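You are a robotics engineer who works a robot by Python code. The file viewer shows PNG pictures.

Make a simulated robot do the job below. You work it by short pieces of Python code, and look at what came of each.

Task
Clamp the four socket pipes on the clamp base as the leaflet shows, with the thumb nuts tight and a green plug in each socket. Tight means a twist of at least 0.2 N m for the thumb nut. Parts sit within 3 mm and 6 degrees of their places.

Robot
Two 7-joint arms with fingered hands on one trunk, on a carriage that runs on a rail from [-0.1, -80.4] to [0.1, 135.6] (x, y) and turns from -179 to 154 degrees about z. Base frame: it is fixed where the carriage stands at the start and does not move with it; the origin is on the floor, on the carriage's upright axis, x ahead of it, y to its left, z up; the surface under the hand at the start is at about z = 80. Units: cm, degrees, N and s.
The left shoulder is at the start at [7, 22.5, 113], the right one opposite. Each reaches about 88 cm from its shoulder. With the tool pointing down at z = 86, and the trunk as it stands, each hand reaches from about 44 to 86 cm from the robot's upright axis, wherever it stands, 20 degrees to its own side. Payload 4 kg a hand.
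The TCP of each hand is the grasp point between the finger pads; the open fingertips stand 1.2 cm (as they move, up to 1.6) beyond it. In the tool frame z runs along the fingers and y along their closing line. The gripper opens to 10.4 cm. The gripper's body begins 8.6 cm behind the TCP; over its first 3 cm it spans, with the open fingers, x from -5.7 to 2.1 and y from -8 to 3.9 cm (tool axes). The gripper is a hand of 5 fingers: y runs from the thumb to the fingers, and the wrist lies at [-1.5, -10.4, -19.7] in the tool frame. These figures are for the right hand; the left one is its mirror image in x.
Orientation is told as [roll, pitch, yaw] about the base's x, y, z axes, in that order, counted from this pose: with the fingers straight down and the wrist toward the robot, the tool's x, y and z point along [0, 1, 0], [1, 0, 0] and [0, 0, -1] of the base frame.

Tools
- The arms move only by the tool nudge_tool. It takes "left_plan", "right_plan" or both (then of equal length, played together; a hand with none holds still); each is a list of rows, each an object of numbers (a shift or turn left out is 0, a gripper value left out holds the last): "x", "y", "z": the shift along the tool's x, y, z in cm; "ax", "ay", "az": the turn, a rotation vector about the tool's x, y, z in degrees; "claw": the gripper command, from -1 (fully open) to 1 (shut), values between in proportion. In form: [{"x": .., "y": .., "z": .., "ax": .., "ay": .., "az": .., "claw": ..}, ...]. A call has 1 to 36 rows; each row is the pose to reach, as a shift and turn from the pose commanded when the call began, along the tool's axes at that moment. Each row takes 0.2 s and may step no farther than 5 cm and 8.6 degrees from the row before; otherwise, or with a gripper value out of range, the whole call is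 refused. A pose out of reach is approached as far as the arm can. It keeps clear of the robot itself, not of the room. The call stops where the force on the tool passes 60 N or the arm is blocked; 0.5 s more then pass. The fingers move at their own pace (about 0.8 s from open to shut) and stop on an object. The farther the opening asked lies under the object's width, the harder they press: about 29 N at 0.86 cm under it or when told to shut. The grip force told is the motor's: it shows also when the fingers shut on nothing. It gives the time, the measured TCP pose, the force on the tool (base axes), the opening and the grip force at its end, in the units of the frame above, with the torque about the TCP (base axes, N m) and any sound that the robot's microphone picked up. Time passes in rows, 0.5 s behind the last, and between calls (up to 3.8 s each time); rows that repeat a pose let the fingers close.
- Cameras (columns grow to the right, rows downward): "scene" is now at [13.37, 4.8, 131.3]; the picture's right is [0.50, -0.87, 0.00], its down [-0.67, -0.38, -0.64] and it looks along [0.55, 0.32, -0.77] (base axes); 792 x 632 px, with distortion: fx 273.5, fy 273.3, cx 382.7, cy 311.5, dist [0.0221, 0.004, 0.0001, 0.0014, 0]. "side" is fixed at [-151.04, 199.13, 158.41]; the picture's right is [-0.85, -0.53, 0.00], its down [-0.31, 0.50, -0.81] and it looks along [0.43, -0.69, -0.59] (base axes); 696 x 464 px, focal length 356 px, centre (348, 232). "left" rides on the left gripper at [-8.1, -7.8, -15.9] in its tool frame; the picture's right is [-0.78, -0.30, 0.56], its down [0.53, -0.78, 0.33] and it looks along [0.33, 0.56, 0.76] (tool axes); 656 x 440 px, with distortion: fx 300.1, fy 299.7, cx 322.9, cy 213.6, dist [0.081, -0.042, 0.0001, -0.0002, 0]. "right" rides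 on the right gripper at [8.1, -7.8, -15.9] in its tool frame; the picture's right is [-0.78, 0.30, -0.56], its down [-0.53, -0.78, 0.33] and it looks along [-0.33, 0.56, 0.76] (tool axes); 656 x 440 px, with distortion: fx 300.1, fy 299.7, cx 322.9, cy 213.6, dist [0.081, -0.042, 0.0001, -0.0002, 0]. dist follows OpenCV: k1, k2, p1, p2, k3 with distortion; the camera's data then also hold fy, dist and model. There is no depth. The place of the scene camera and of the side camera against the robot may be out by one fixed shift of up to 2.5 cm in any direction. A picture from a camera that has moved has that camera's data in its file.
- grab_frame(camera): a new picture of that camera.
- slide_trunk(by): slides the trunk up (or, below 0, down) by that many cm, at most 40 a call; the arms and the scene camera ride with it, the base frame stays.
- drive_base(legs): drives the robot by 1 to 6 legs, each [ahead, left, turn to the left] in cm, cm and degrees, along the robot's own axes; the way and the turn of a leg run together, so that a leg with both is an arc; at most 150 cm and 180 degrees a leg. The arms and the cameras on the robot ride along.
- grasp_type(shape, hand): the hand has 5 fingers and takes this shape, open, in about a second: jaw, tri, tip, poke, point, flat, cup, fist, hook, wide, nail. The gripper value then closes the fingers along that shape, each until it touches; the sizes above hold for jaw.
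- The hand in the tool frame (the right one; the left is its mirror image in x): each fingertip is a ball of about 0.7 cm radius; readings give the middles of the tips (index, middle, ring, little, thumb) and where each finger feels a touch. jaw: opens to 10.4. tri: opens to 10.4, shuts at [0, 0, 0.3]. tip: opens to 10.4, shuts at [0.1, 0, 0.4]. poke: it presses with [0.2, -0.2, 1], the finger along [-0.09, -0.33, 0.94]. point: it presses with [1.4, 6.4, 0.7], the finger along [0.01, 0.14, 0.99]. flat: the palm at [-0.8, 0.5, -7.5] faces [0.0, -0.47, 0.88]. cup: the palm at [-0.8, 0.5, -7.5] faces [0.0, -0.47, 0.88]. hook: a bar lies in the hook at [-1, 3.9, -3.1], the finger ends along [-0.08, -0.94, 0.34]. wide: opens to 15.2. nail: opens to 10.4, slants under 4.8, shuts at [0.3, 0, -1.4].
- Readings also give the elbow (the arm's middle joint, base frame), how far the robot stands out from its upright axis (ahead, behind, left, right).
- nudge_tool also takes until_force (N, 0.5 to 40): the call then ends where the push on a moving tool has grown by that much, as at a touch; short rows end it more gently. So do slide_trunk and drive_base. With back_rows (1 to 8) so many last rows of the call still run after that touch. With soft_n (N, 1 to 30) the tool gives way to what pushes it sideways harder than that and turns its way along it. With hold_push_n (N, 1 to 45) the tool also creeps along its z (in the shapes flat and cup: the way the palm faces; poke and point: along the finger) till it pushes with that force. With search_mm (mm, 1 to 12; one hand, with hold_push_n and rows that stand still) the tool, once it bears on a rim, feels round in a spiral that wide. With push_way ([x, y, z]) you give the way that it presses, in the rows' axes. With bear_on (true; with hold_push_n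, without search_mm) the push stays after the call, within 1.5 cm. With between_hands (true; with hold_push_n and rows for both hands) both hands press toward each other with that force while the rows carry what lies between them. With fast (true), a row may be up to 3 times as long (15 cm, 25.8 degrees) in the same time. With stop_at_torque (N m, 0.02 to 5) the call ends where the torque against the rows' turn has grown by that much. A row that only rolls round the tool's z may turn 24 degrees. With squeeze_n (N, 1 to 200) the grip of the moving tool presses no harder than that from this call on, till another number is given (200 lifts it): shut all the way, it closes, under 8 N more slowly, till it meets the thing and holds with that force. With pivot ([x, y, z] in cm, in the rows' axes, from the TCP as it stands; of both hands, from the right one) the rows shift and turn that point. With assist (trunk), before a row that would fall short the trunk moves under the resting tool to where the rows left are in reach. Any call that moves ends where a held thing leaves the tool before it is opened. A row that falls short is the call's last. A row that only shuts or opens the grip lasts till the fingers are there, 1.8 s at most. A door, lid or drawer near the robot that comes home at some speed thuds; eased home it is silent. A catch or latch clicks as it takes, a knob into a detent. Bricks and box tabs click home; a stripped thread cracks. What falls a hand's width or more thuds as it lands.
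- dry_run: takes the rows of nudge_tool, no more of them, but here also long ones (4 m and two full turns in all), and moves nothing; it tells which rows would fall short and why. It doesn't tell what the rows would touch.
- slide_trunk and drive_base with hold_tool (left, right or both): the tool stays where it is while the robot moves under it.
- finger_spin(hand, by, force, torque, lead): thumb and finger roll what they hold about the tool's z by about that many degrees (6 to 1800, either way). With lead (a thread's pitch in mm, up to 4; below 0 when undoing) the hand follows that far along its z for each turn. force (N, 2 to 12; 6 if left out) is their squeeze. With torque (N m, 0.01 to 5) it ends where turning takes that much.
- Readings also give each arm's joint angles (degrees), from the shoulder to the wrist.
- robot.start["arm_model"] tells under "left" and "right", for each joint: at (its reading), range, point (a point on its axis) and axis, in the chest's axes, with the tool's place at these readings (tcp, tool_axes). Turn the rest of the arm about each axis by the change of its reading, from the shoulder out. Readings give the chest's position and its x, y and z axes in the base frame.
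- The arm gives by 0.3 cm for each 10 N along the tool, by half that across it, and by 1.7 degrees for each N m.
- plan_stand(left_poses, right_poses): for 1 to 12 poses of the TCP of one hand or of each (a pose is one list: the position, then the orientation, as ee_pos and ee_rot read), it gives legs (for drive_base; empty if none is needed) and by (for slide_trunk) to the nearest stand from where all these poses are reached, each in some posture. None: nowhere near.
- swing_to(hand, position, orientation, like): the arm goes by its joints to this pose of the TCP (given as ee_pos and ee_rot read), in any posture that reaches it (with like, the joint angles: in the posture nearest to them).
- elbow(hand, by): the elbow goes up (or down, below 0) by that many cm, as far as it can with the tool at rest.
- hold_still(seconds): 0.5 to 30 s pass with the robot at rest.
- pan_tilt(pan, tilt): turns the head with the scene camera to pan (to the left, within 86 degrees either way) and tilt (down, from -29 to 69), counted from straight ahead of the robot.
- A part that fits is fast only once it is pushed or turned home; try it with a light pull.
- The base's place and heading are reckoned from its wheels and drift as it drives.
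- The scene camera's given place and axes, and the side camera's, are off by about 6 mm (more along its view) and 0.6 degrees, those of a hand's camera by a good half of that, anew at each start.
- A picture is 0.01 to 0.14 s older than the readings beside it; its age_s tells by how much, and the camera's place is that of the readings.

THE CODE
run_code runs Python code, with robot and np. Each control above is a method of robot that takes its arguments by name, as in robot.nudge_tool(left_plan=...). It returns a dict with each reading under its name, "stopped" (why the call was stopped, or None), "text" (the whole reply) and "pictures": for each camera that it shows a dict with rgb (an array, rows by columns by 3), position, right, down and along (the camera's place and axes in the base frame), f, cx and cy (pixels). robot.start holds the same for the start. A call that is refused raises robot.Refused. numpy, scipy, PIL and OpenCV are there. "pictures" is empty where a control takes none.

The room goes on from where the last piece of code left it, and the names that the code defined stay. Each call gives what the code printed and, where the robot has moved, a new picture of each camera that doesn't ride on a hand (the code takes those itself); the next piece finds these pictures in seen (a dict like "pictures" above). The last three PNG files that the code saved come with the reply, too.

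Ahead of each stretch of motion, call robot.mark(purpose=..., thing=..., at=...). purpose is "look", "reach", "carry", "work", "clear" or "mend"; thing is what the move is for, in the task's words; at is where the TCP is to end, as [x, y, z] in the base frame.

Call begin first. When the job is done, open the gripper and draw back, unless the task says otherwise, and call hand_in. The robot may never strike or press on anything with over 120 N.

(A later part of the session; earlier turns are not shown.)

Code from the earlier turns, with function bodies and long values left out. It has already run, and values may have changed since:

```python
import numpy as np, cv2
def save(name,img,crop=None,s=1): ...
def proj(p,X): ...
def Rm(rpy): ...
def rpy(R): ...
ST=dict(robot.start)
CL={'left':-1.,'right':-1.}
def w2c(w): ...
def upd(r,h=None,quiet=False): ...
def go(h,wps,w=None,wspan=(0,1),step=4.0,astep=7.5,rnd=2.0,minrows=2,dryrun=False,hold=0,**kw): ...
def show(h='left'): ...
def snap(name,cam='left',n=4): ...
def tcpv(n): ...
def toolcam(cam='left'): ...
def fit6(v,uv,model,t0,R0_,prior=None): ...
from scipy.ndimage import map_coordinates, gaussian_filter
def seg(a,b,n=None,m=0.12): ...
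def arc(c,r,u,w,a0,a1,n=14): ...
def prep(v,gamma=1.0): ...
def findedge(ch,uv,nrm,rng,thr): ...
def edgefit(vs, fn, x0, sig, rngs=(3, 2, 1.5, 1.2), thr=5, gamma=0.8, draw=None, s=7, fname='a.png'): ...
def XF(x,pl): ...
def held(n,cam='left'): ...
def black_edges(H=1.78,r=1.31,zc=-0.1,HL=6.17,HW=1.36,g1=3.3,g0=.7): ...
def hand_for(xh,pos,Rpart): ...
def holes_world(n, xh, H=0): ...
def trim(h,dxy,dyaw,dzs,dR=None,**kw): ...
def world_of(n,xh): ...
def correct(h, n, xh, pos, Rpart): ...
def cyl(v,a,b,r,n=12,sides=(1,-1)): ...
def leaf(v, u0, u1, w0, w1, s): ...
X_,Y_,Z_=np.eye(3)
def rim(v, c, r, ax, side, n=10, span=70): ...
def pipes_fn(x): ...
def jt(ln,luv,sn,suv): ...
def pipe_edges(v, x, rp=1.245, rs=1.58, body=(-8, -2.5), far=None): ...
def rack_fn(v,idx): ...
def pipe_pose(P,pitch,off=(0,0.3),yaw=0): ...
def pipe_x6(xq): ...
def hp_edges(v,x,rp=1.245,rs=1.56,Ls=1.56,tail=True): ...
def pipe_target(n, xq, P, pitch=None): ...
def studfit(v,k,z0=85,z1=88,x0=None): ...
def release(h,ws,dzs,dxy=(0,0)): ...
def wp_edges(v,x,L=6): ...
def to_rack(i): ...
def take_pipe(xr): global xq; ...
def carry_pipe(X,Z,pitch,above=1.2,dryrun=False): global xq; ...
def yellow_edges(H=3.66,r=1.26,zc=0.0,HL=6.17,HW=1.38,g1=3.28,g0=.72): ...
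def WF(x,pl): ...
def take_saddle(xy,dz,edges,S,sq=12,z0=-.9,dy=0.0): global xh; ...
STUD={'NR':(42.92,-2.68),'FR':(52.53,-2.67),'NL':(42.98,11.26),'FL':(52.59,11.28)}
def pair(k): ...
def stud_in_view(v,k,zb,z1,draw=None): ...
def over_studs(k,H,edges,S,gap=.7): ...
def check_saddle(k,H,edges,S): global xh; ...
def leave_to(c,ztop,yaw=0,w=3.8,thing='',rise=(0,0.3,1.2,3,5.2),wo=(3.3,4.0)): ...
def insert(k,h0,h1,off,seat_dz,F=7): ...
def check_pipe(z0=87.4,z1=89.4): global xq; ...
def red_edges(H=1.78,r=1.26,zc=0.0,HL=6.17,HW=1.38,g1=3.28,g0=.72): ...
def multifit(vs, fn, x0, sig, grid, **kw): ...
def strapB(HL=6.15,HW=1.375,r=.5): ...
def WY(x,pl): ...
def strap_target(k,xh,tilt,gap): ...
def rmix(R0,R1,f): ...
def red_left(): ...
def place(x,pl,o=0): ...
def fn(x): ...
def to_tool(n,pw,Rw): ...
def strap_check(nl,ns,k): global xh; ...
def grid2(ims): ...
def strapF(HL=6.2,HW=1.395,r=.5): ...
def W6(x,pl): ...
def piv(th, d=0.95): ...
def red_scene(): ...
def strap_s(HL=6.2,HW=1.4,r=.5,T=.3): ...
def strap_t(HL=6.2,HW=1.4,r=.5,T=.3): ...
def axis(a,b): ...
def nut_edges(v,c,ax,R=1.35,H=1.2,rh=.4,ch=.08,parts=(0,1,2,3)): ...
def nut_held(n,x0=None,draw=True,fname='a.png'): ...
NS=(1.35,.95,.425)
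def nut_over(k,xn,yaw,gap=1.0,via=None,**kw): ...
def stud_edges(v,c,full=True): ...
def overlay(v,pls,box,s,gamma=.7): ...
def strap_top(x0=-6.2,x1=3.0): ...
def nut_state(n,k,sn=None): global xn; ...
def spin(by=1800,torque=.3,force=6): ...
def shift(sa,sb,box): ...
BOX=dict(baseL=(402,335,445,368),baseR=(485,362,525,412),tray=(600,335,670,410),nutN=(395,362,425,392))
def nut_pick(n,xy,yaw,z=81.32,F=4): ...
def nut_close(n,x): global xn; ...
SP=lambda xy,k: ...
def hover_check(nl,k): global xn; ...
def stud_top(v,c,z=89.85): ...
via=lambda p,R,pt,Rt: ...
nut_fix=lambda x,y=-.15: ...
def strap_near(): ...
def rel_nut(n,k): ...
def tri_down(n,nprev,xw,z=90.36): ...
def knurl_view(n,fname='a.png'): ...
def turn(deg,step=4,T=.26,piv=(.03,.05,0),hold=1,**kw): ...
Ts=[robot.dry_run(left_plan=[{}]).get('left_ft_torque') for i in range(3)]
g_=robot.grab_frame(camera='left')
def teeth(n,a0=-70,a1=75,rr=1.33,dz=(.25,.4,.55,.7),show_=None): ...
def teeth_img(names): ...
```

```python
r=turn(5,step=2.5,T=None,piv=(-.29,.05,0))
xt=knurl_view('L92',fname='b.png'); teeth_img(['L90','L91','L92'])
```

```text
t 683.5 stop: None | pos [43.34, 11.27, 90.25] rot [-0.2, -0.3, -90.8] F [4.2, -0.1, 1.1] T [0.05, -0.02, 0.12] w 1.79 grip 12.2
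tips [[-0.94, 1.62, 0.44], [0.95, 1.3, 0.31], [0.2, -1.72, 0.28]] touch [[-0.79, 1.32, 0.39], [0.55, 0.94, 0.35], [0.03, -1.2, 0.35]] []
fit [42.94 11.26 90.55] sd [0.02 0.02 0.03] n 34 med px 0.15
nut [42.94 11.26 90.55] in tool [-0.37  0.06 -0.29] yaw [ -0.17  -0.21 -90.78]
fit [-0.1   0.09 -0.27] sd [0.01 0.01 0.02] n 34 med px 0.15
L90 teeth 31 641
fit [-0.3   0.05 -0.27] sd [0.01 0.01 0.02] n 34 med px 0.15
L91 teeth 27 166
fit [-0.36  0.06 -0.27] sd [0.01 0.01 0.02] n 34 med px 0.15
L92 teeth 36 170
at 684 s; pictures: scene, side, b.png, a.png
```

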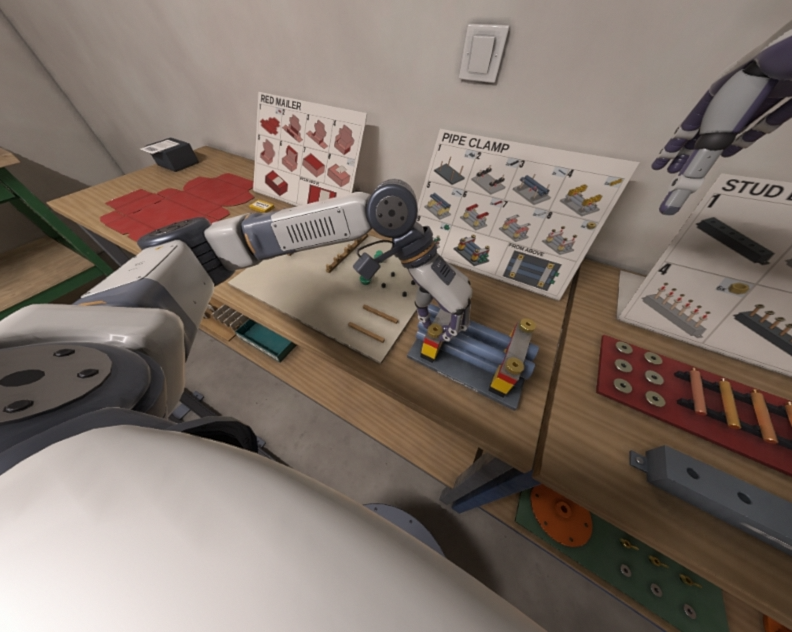

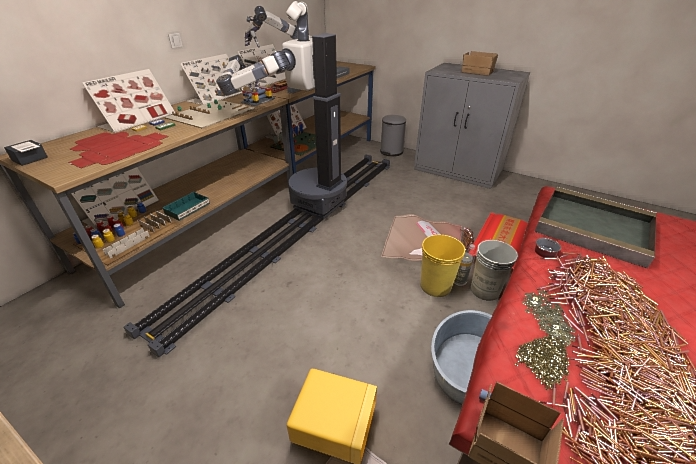

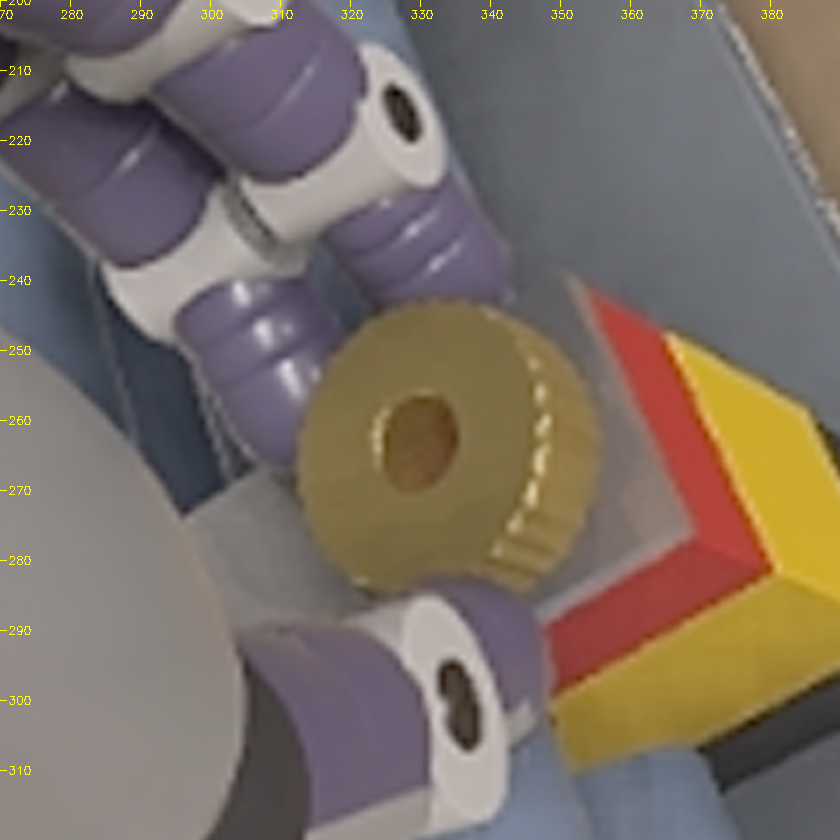

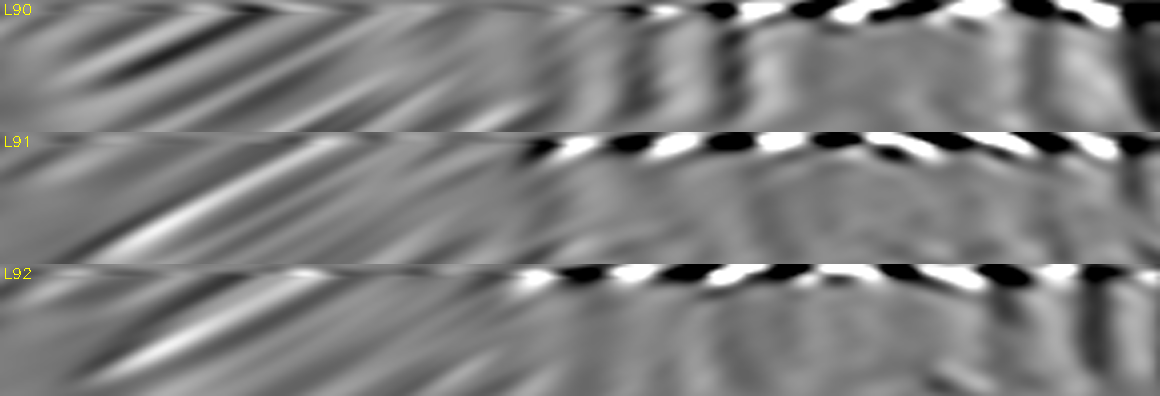

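```python
def regrip(dx,dy,sq,dz=0,daz=0,wopen=3.3):
    n=max(2,int(np.ceil(abs(daz)/8)))
    rows=[dict(claw=w2c(wopen))]+[dict(x=dx*(i+1)/n,y=dy*(i+1)/n,z=dz*(i+1)/n,az=daz*(i+1)/n,claw=w2c(wopen)) for i in range(n)]
    rows+=[dict(rows[-1],claw=1)]*6
    r=upd(robot.nudge_tool(left_plan=rows,squeeze_n=sq),'left')
    print('tips',[r['left_fingertips'][i] for i in(0,1,4)],'touch',[r['left_touch'][i] for i in (0,1,4)] if r.get('left_touch') else None); return r
r=regrip(-.42,0,20)
xt=knurl_view('L93')
```

```text
t 687.9 stop: None | pos [42.57, 11.33, 90.27] rot [-0.2, -0.3, -90.8] F [-2.4, 0.3, 0.5] T [-0.03, -0.01, 0.0] w 1.61 grip 20.1
tips [[-0.9, 1.29, 0.43], [0.78, 1.64, 0.35], [-0.05, -1.68, 0.25]] touch [[-0.54, 1.03, 0.45], [0.71, 1.23, 0.48], [0.03, -1.3, 0.28]]
fit [42.93 11.24 90.56] sd [0.02 0.02 0.03] n 34 med px 0.13
nut [42.93 11.24 90.56] in tool [ 0.38  0.08 -0.2 ] yaw [ -0.21  -0.29 -90.83]
at 688 s; pictures: scene, side, a.png
```

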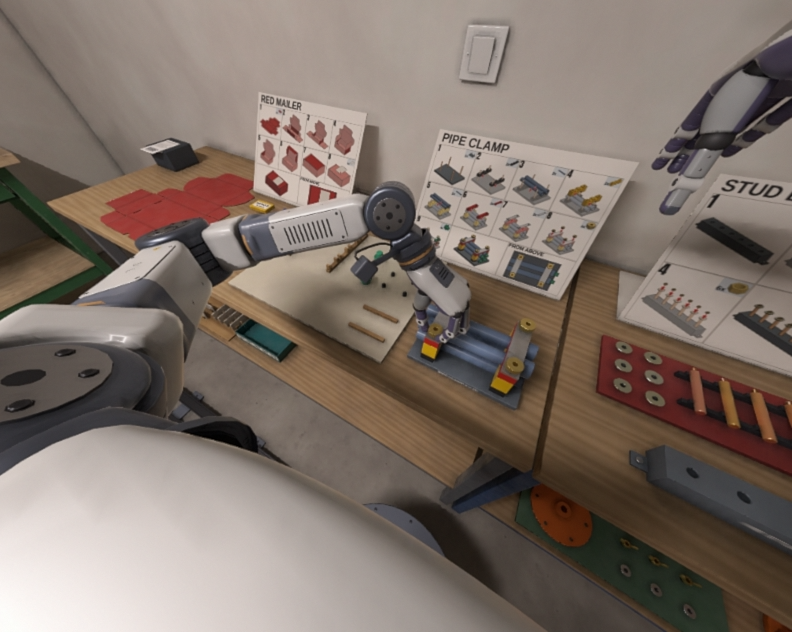

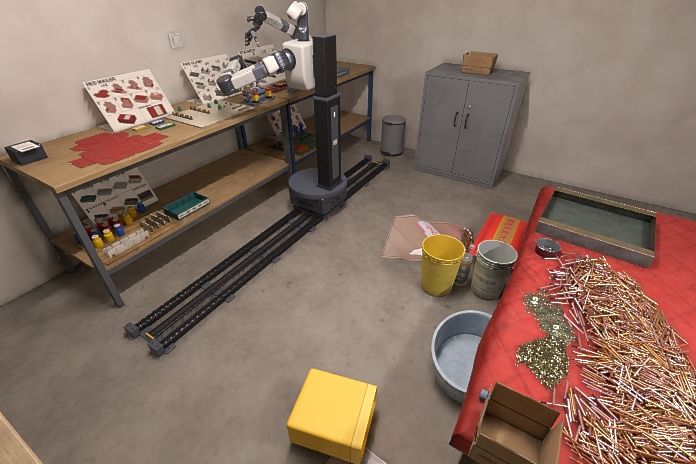

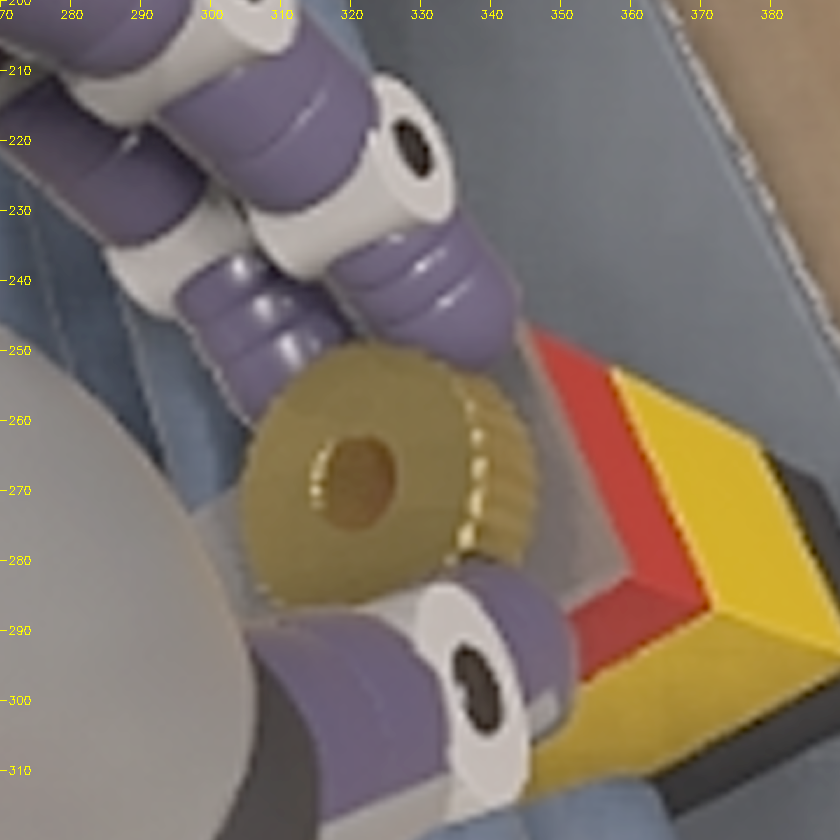

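```python
r=turn(16,step=4,T=.26,piv=(.1,.08,0))
xt=knurl_view('L94',fname='b.png'); teeth_img(['L92','L93','L94'])
```

```text
t 689.5 stop: None | pos [42.59, 11.37, 90.25] rot [0.0, -0.1, -106.8] F [-1.5, 0.9, 0.4] T [0.03, 0.02, 0.19] w 1.66 grip 20.3
tips [[-0.9, 1.29, 0.43], [1.02, 1.62, 0.43], [-0.29, -1.64, 0.24]] touch [[-0.62, 0.96, 0.4], [0.77, 1.26, 0.3], [-0.11, -1.3, 0.33]] []
fit [42.81 11.34 90.54] sd [0.01 0.02 0.03] n 34 med px 0.19
nut [42.81 11.34 90.54] in tool [ 0.31 -0.02 -0.33] yaw [   0.01   -0.11 -106.76]
fit [-0.36  0.06 -0.27] sd [0.01 0.01 0.02] n 34 med px 0.15
L92 teeth 36 170
fit [-0.49  0.02 -0.27] sd [0.02 0.03 0.02] n 17 med px 0.28
L93 teeth 25 68
fit [ 0.34  0.01 -0.27] sd [0.01 0.01 0.02] n 34 med px 0.17
L94 teeth 31 804
at 690 s; pictures: scene, side, b.png, a.png
```

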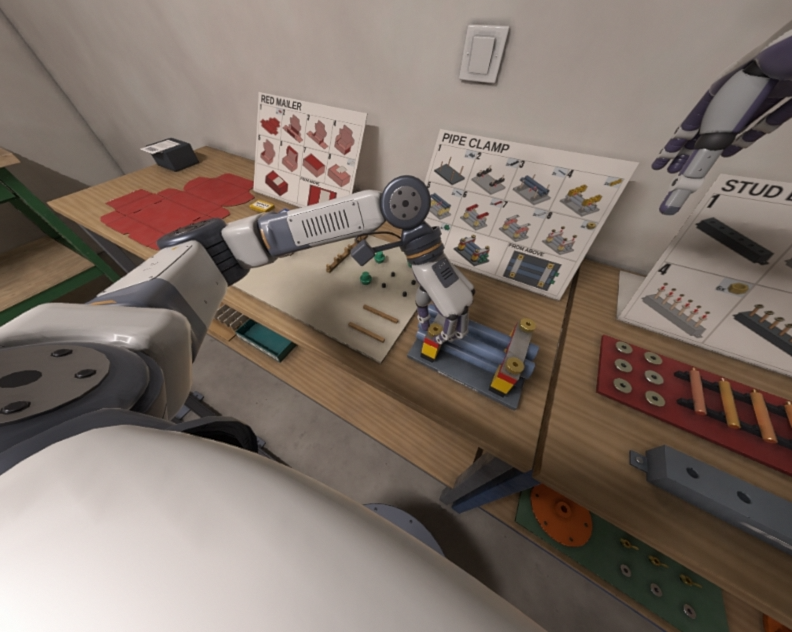

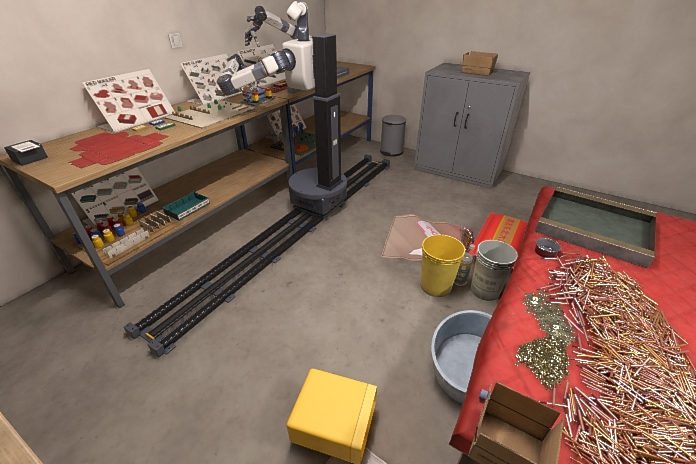

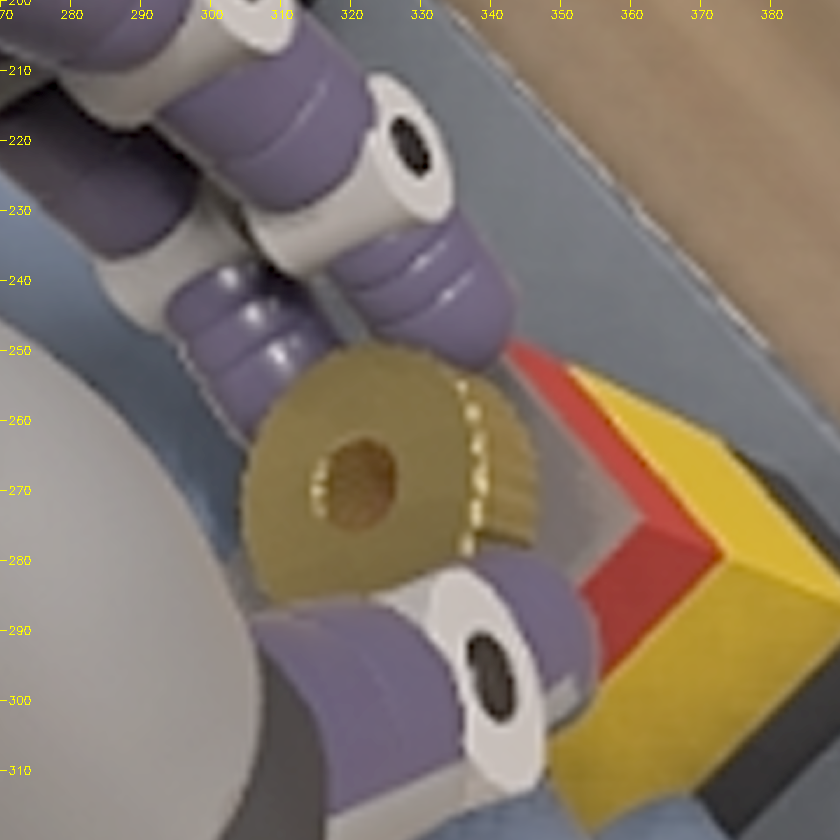

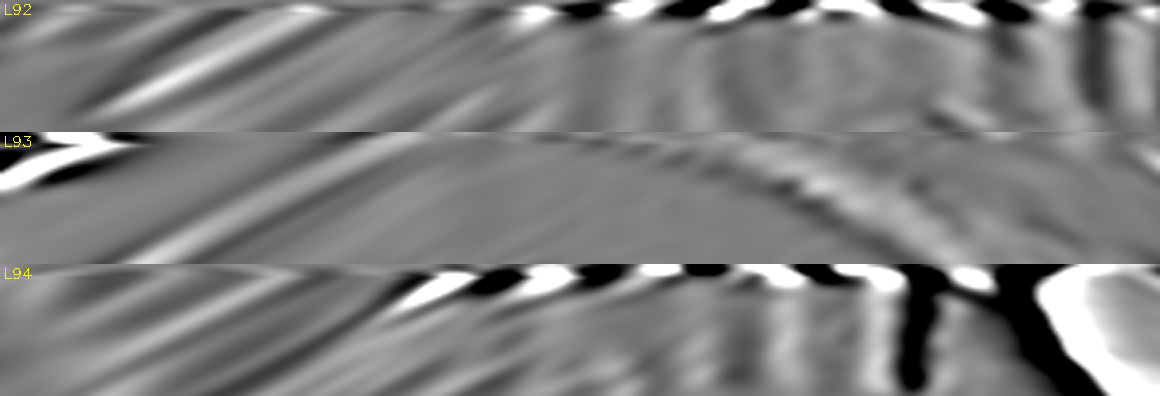

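```python
def turn2(deg,dx=0,dy=0,step=3,T=None,piv=(.2,.03,0),sq=None,hold=1):
    n=int(round(abs(deg)/step)); rows=[dict(az=deg*(i+1)/n,x=dx*min(1,2*(i+1)/n),y=dy*min(1,2*(i+1)/n),claw=1) for i in range(n)]; rows+=[rows[-1]]*hold; kw={}
    if T: kw['stop_at_torque']=T
    if sq: kw['squeeze_n']=sq
    r=upd(robot.nudge_tool(left_plan=rows,pivot=list(piv),**kw),'left')
    print('tips',[r['left_fingertips'][i] for i in(0,1,4)],'touch',[r['left_touch'][i] for i in (0,1,4)] if r.get('left_touch') else None,[l for l in r['text'].split('\n') if 'sound' in l or 'heard' in l]); return r
def torque_mean(n=4):
    T=[];F=[]
    for i in range(n):
        q=robot.hold_still(seconds=.5); T.append(q['left_ft_torque'][2]); F.append(q['left_mean force'])
    print('Tz',T,'mean %.3f'%np.mean(T),'F',np.round(np.mean(F,0),1),'tips',[q['left_fingertips'][i] for i in(0,1,4)],q['left_grip_force']); return np.mean(T)
r=turn2(12,dx=.12,sq=25,T=.1,piv=(.3,0,0))
xt=knurl_view('L95',fname='b.png')
```

```text
t 690.6 stop: None | pos [42.68, 11.39, 90.27] rot [-0.1, -0.4, -118.5] F [-3.9, 3.0, -0.8] T [-0.04, -0.03, 0.23] w 1.48 grip 25.6
tips [[-1.0, 1.21, 0.37], [0.86, 1.72, 0.34], [-0.12, -1.69, 0.24]] touch [[-0.75, 0.95, 0.32], [0.73, 1.37, 0.37], [0.13, -1.28, 0.24]] []
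fit [42.95 11.26 90.55] sd [0.01 0.02 0.03] n 34 med px 0.19
nut [42.95 11.26 90.55] in tool [ 0.38  0.1  -0.22] yaw [  -0.06   -0.25 -118.45]
at 691 s; pictures: scene, side, b.png
```

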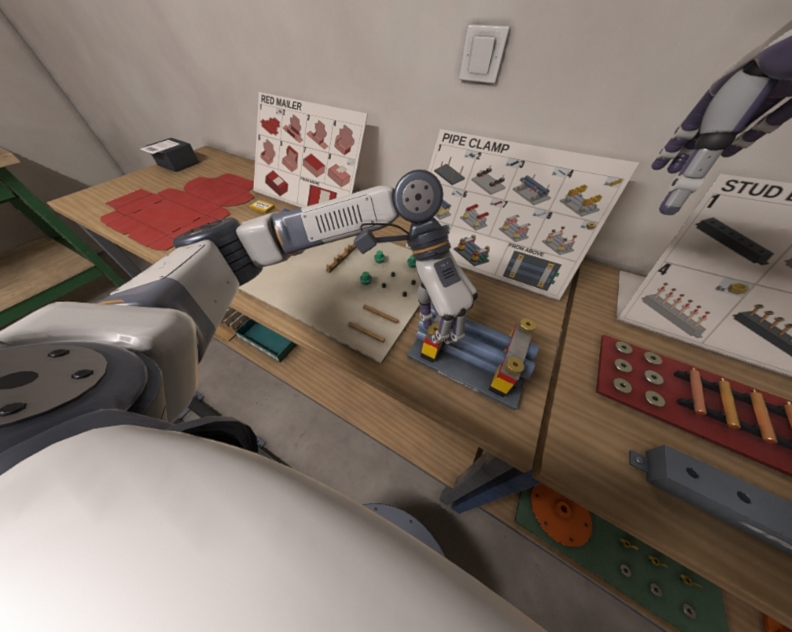

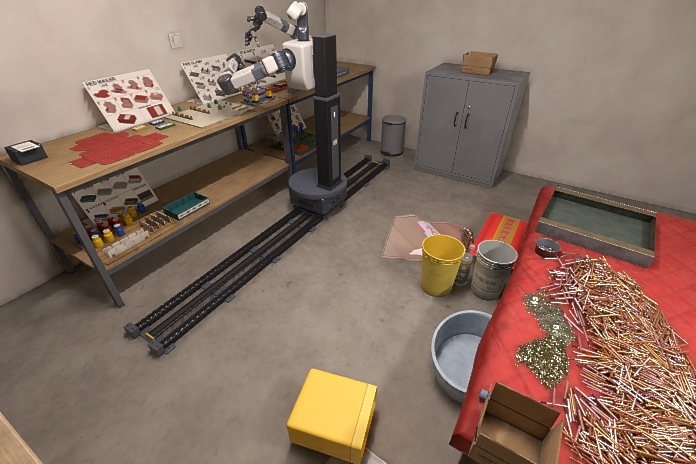

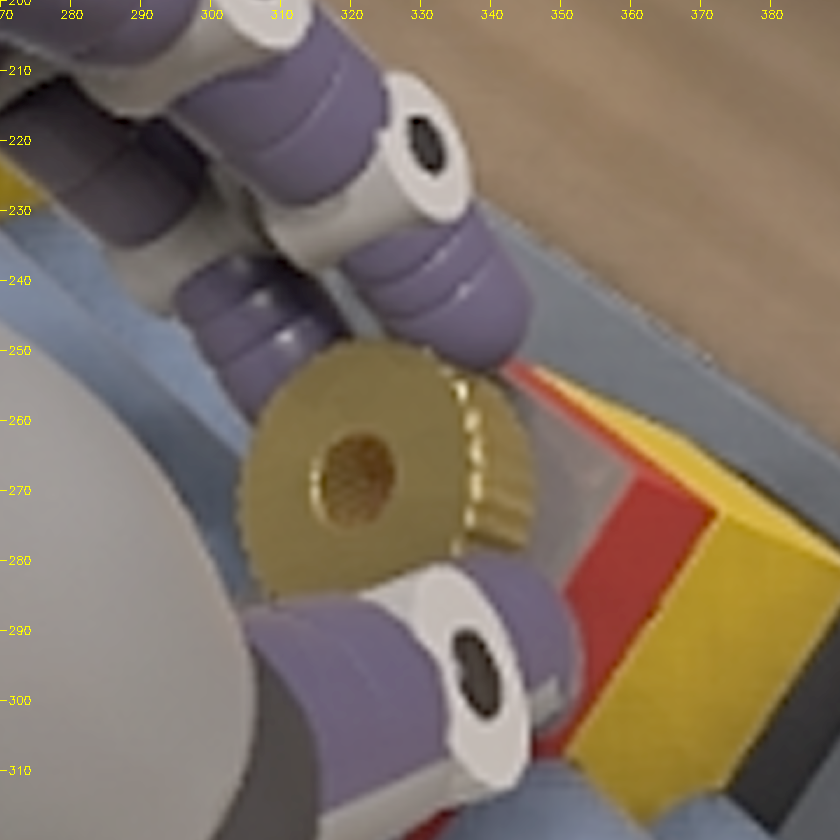

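```python
r=turn2(12,dx=.0,sq=29,T=.1,piv=(.38,.1,0))
torque_mean(4)
xt=knurl_view('L96',fname='b.png')
```

```text
t 692.3 stop: None | pos [42.83, 11.53, 90.28] rot [-0.2, -0.5, -130.3] F [-2.1, 2.2, 0.0] T [-0.01, 0.06, 0.27] w 1.47 grip 28.9
tips [[-0.91, 1.44, 0.41], [0.86, 1.72, 0.34], [0.26, -1.5, 0.35]] touch [[-0.67, 1.04, 0.41], [0.64, 1.28, 0.43], [0.15, -1.21, 0.3]] []
Tz [0.24, 0.22, 0.24, 0.22] mean 0.230 F [-2.   1.8 -0.2] tips [[-0.86, 1.51, 0.4], [0.87, 1.66, 0.47], [0.07, -1.68, 0.32]] 29.2
fit [42.9  11.06 90.55] sd [0.01 0.02 0.03] n 33 med px 0.17
nut [42.9  11.06 90.55] in tool [ 0.22  0.14 -0.24] yaw [  -0.17   -0.37 -130.44]
at 694 s; pictures: scene, side, b.png
```

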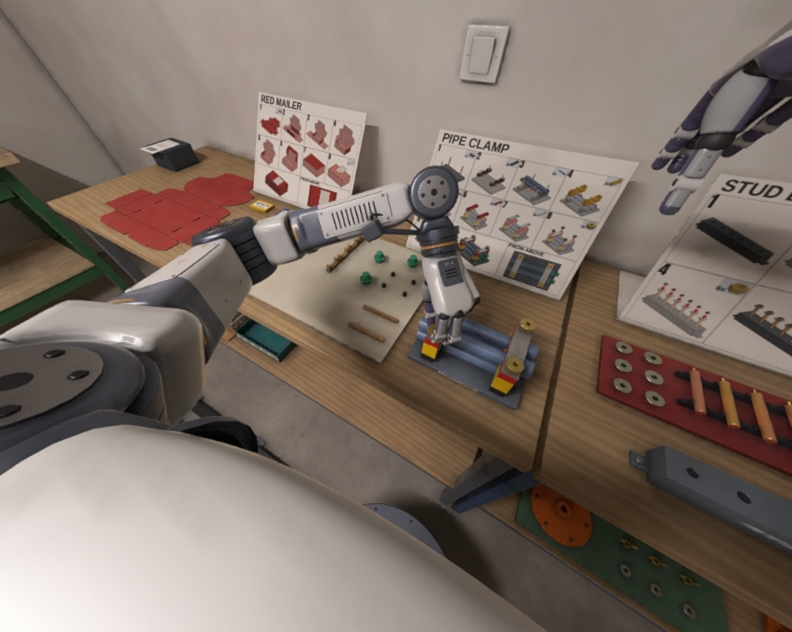

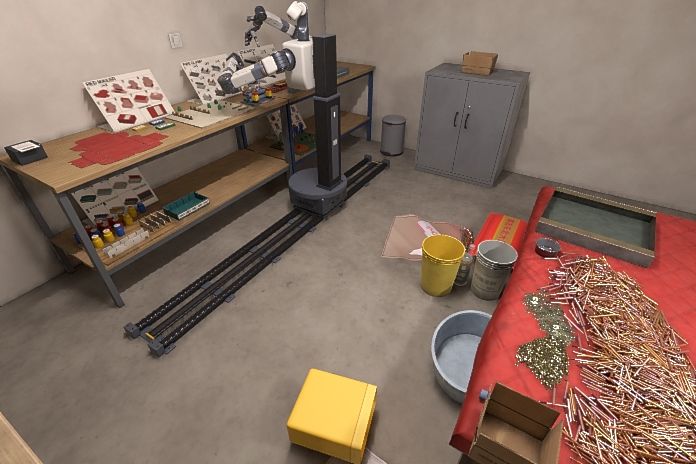

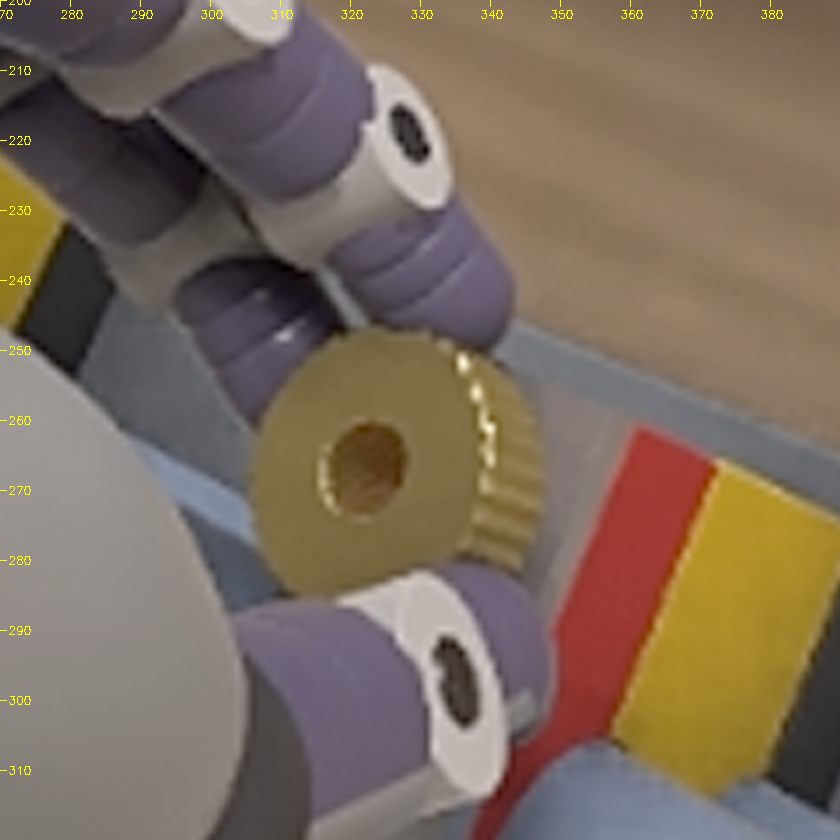

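```python
r=turn2(12,dx=-.05,T=.1,piv=(.25,.12,0))
torque_mean(2)
xt=knurl_view('L97',fname='b.png'); s=snap('S97','scene',6)
for k,b in BOX.items():
    if k!='nutN': print(k,shift('S52','S97',b))
def teeth(n,a0=-70,a1=75,rr=1.33):
    t=held(n); x=multifit([t],lambda x:[nut_edges(t,x[:3],-Z_,*NS,parts=(0,1))],[0,.06,-.27],[.3,.3,.02],[(0,np.arange(-.5,.51,.1)),(1,np.arange(-.2,.21,.1))])
    A=np.radians(np.arange(a0,a1,.5)); G=t['rgb'].astype(float).sum(2); rows=[]
    for z in np.arange(-.1,1.0,.025):
        P=np.c_[x[0]-rr*np.cos(A),x[1]-rr*np.sin(A),np.full(len(A),x[2]+max(z,0))]
        if z<0: P[:,:2]+= -z*np.c_[np.cos(A),np.sin(A)]*1.0
        U=proj(t,P); rows.append(map_coordinates(G,[U[:,1],U[:,0]],order=3))
    return np.array(rows),np.degrees(A)
teeth_img(['L92','L93','L94','L95','L96','L97'])
```

```text
t 695.4 stop: None | pos [42.77, 11.54, 90.16] rot [-0.2, -0.2, -142.6] F [-4.4, 2.8, 0.8] T [0.02, 0.02, 0.14] w 1.45 grip 29.1
tips [[-0.8, 1.27, 0.33], [0.82, 1.7, 0.45], [-0.13, -1.54, 0.27]] touch [[-0.52, 0.96, 0.23], [0.64, 1.2, 0.43], [0.08, -1.26, 0.3]] []
Tz [0.16, 0.19] mean 0.175 F [-3.8  3.5  0.1] tips [[-0.8, 1.27, 0.33], [0.82, 1.7, 0.45], [-0.13, -1.54, 0.27]] 29.1
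fit [42.69 11.58 90.55] sd [0.02 0.03 0.03] n 14 med px 0.33
nut [42.69 11.58 90.55] in tool [ 0.13  0.22 -0.19] yaw [  -0.14   -0.13 -142.68]
baseL [0.14 0.62]
baseR [-0.58  0.38]
tray [-0.83  0.64]
fit [-0.36  0.06 -0.27] sd [0.01 0.01 0.02] n 34 med px 0.15
L92 teeth 36 170
fit [ 0.34  0.04 -0.27] sd [0.01 0.01 0.02] n 34 med px 0.11
L93 teeth 28 516
fit [ 0.34  0.01 -0.27] sd [0.01 0.01 0.02] n 34 med px 0.16
L94 teeth 31 805
fit [ 0.35  0.07 -0.27] sd [0.01 0.01 0.02] n 34 med px 0.20
L95 teeth 30 1037
fit [ 0.2   0.13 -0.27] sd [0.01 0.01 0.02] n 33 med px 0.18
L96 teeth 32 1301
fit [ 0.44  0.1  -0.27] sd [0.01 0.01 0.02] n 33 med px 0.10
L97 teeth 34 1395
at 696 s; pictures: scene, side, b.png, a.png
```

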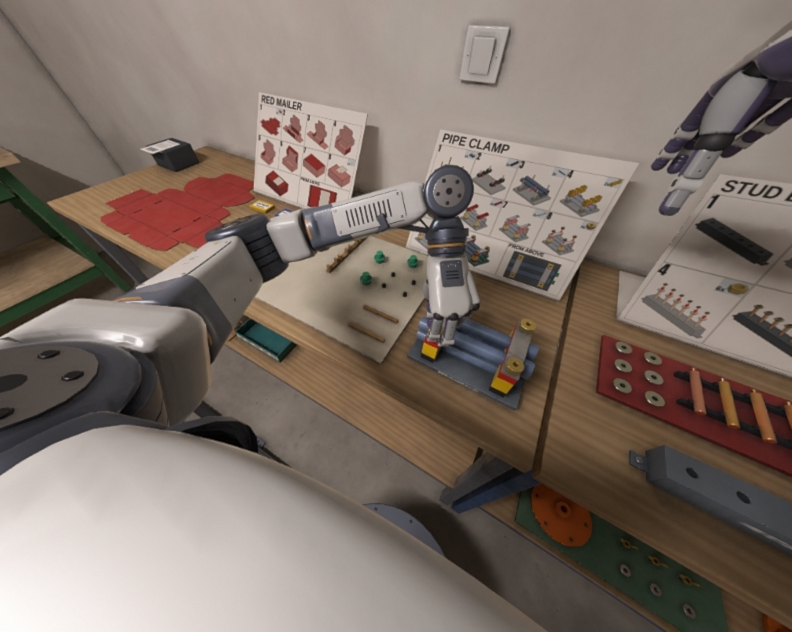

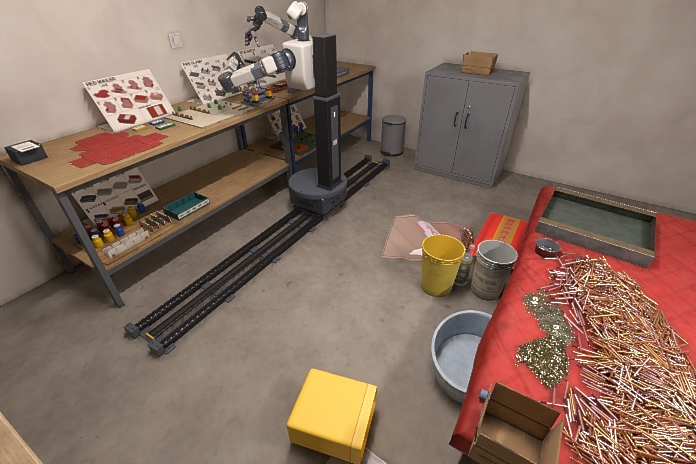

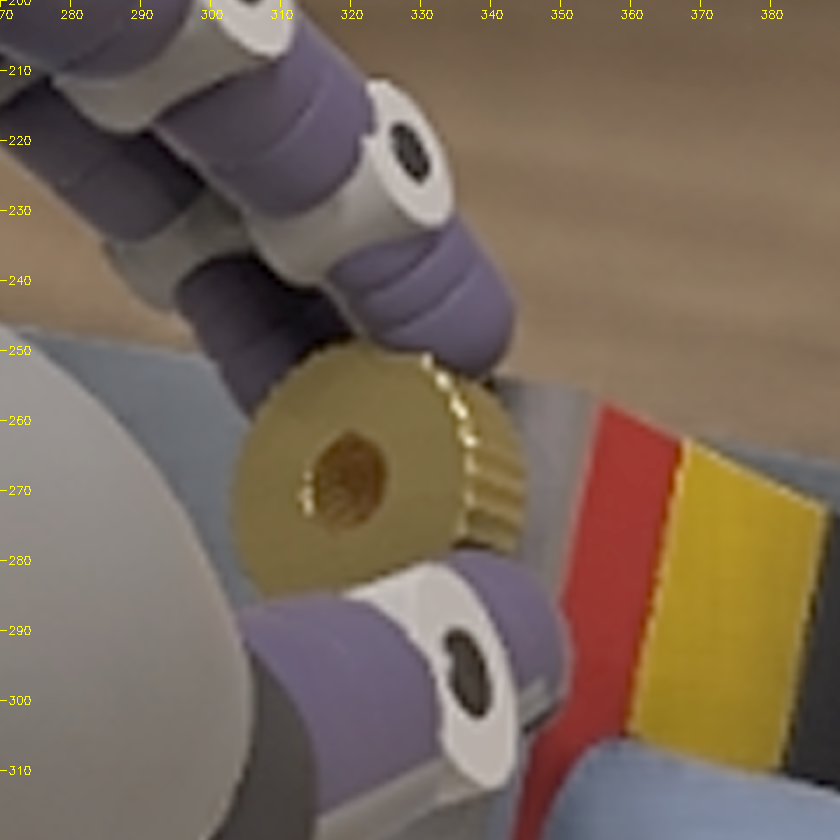

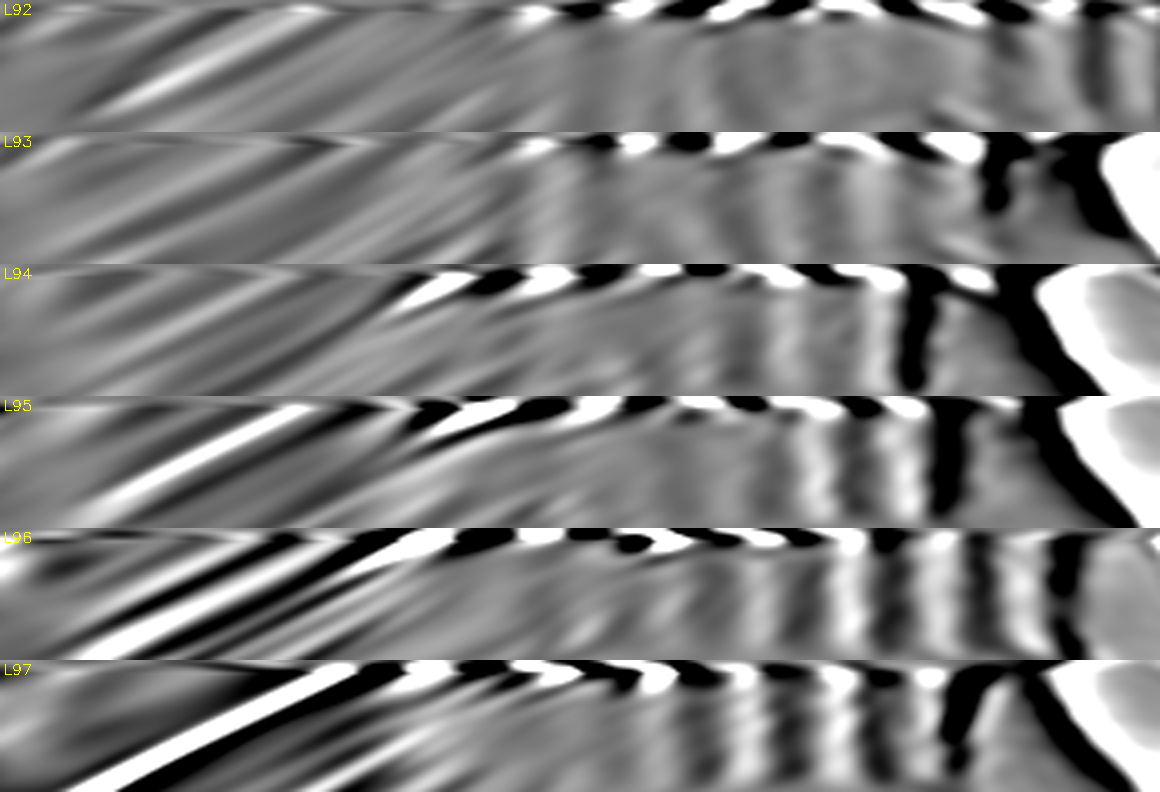

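```python
import inspect
s=snap('S98','scene',4); l=snap('L98','left',4)
save('a.png',s['rgb'],s=1.5); save('b.png',l['rgb'],s=1.5); save('c.png',robot.grab_frame(camera='side')['pictures']['side']['rgb'],s=1.5)
show(); print({k:ST[k] for k in ST if 'left' in k and k!='text'})
```

```text
settled [42.79 11.82 90.36] [  -0.14   -0.13 -142.68]
{'left_ee_pos': [42.77, 11.54, 90.16], 'left_ee_rot': [-0.2, -0.2, -142.6], 'left_wrist_force': [-4.4, 2.8, 0.8], 'left_ft_torque': [0.02, 0.02, 0.14], 'left_width': 1.45, 'left_grip_force': 29.1, 'left_shape': 'tri', 'left_fingertips': [[-0.8, 1.27, 0.33], [0.82, 1.7, 0.45], [2.48, -0.43, -6.57], [3.75, -0.47, -7.1], [-0.13, -1.54, 0.27]], 'left_joint angles': [65.4, 37.0, -63.1, 99.8, 110.0, -99.2, -78.6], 'left_elbow': [33.05, 41.64, 102.95], 'trunk travel left (down, up)': [-63.1, 30.9], "left joints allow a turn about the tool's z of": [110.0, -220.0], 'left_touch': [[-0.52, 0.96, 0.23], [0.64, 1.2, 0.43], None, None, [0.08, -1.26, 0.3]], 'left_mean force': [-1.49, -0.3, 0.24], 'stopped in row 7 (left hand)': "the force on the tool changed by as much as was asked; the commanded pose now lies on the row's line, as far along as the tool got", 'stopped in row 9 (left hand)': "the force on the tool changed by as much as was asked; the commanded pose now lies on the row's line, as far along as the tool got", 'stopped in row 6 (left hand)': "the force on the tool changed by as much as was asked; the commanded pose now lies on the row's line, as far along as the tool got", 'stopped in row 5 (left hand)': "the force on the tool changed by as much as was asked; the commanded pose now lies on the row's line, as far along as the tool got", 'stopped in row 4 (left hand)': "the force on the tool changed by as much as was asked; the commanded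 pose now lies on the row's line, as far along as the tool got", 'stopped in row 8 (left hand)': "the force on the tool changed by as much as was asked; the commanded pose now lies on the row's line, as far along as the tool got"}
at 696 s; pictures: a.png, b.png, c.png
```

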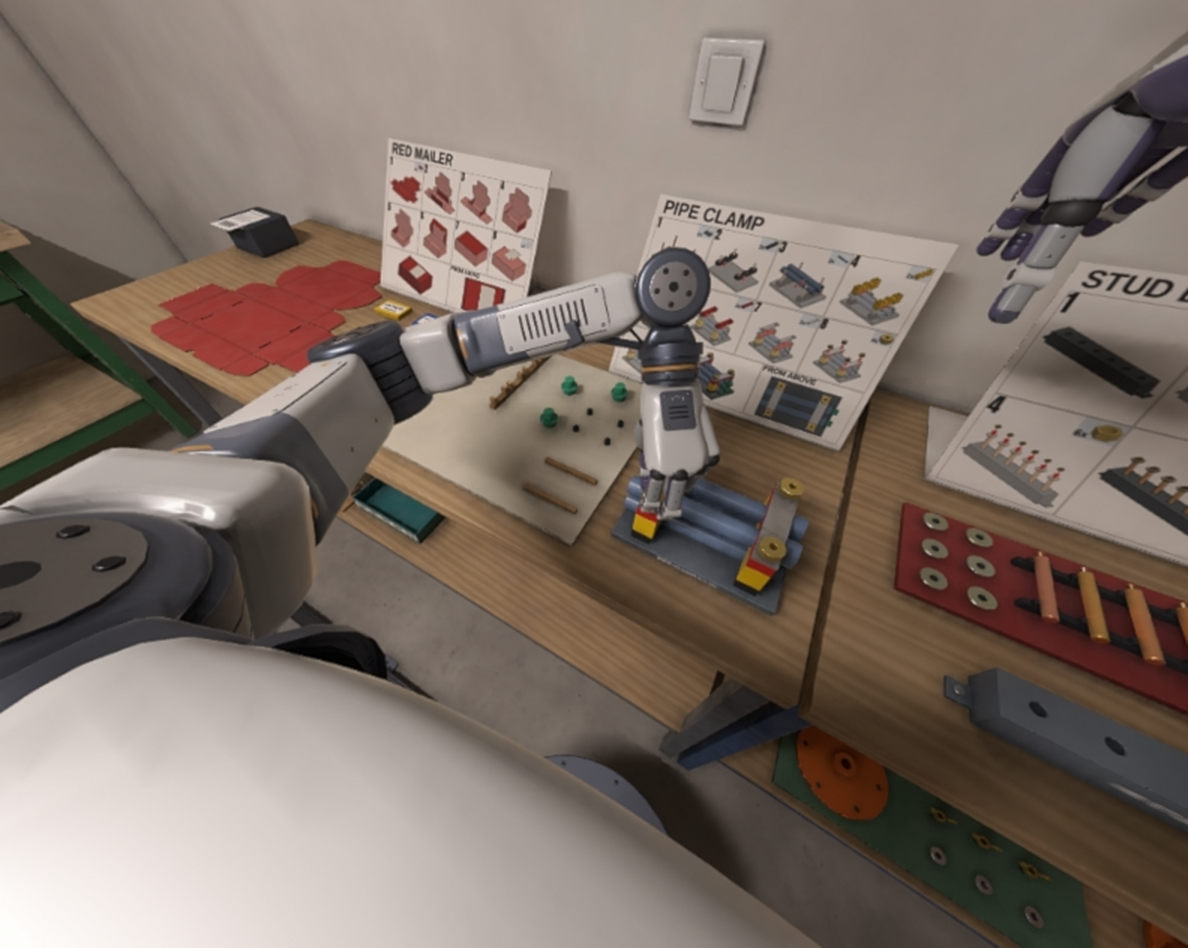

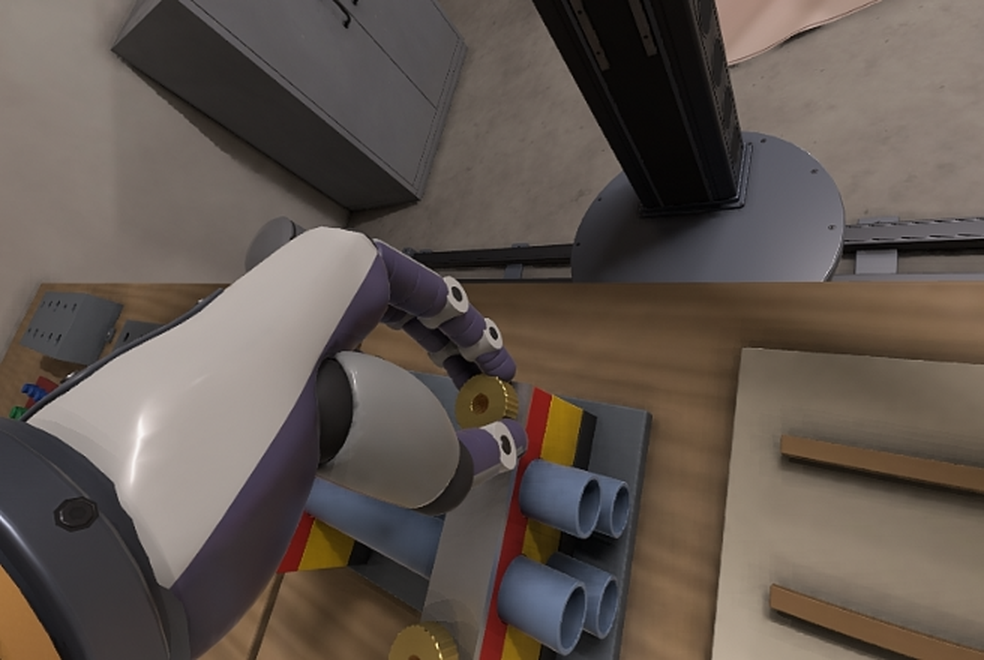

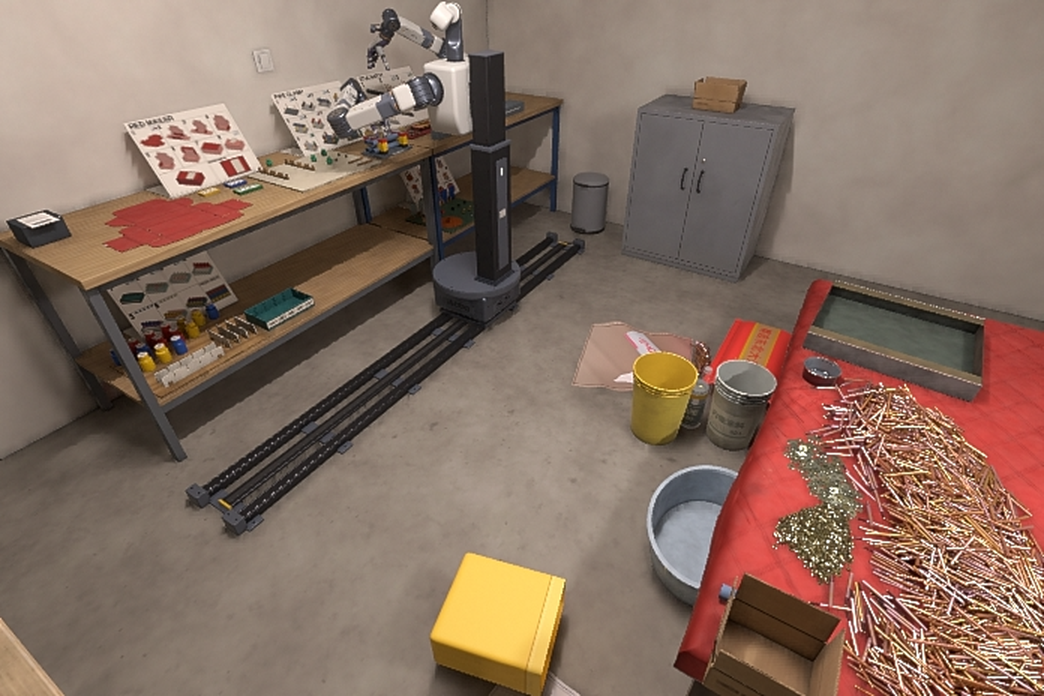

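```python
robot.mark(purpose='clear',thing='thumb nut (near left)',at=[42.8,11.6,93])
CL['left']=1
r=release('left',[3.2,4.1,4.1,4.1,4.1],[0,0,.3,1.3,2.6])
robot.mark(purpose='reach',thing='thumb nut (far left)',at=[52.6,11.3,90.3])
Rt=Rm([0,0,-75]); tgt=np.r_[STUD['FL'],92.7]-Rt@[.22,.08,0]
r=go('left',[[47.7,11.4,93.8,0,0,-108],[*tgt,0,0,-75]],w=4.1,hold=1)
v=snap('L99',n=6); p,R=tcpv('L99'); print(p,rpy(R))
x=edgefit([v],lambda x:[nut_edges(v,x[:3],Z_,*NS)],[*STUD['FL'],90.55],[.3,.3,.03],rngs=(5,3,2,1.5),draw=(250,200,400,340),s=6)
print('in tool',R.T@(x-p)); print(r['left_fingertips'])
```

```text
t 699.1 stop: None | pos [42.95, 11.49, 92.87] rot [-0.2, -0.2, -143.1] F [-0.8, 0.5, 0.2] T [0.01, 0.01, 0.0] w 4.02 grip 0.0
t 701.8 stop: None | pos [52.53, 11.08, 92.56] rot [-0.2, -0.1, -74.7] F [0.4, -0.2, 0.1] T [-0.01, -0.03, 0.01] w 4.02 grip 0.1
[52.41 11.05 92.76] [ -0.31  -0.09 -74.73]
fit [52.58 11.25 90.54] sd [0.02 0.01 0.03] n 56 med px 0.09
in tool [ 0.22 -0.15  2.22]
[[-0.84, 2.71, 0.45], [0.79, 2.82, 0.4], [2.46, -0.63, -5.52], [3.56, -0.9, -6.14], [0.06, -2.78, 0.31]]
at 702 s; pictures: scene, side, a.png
```

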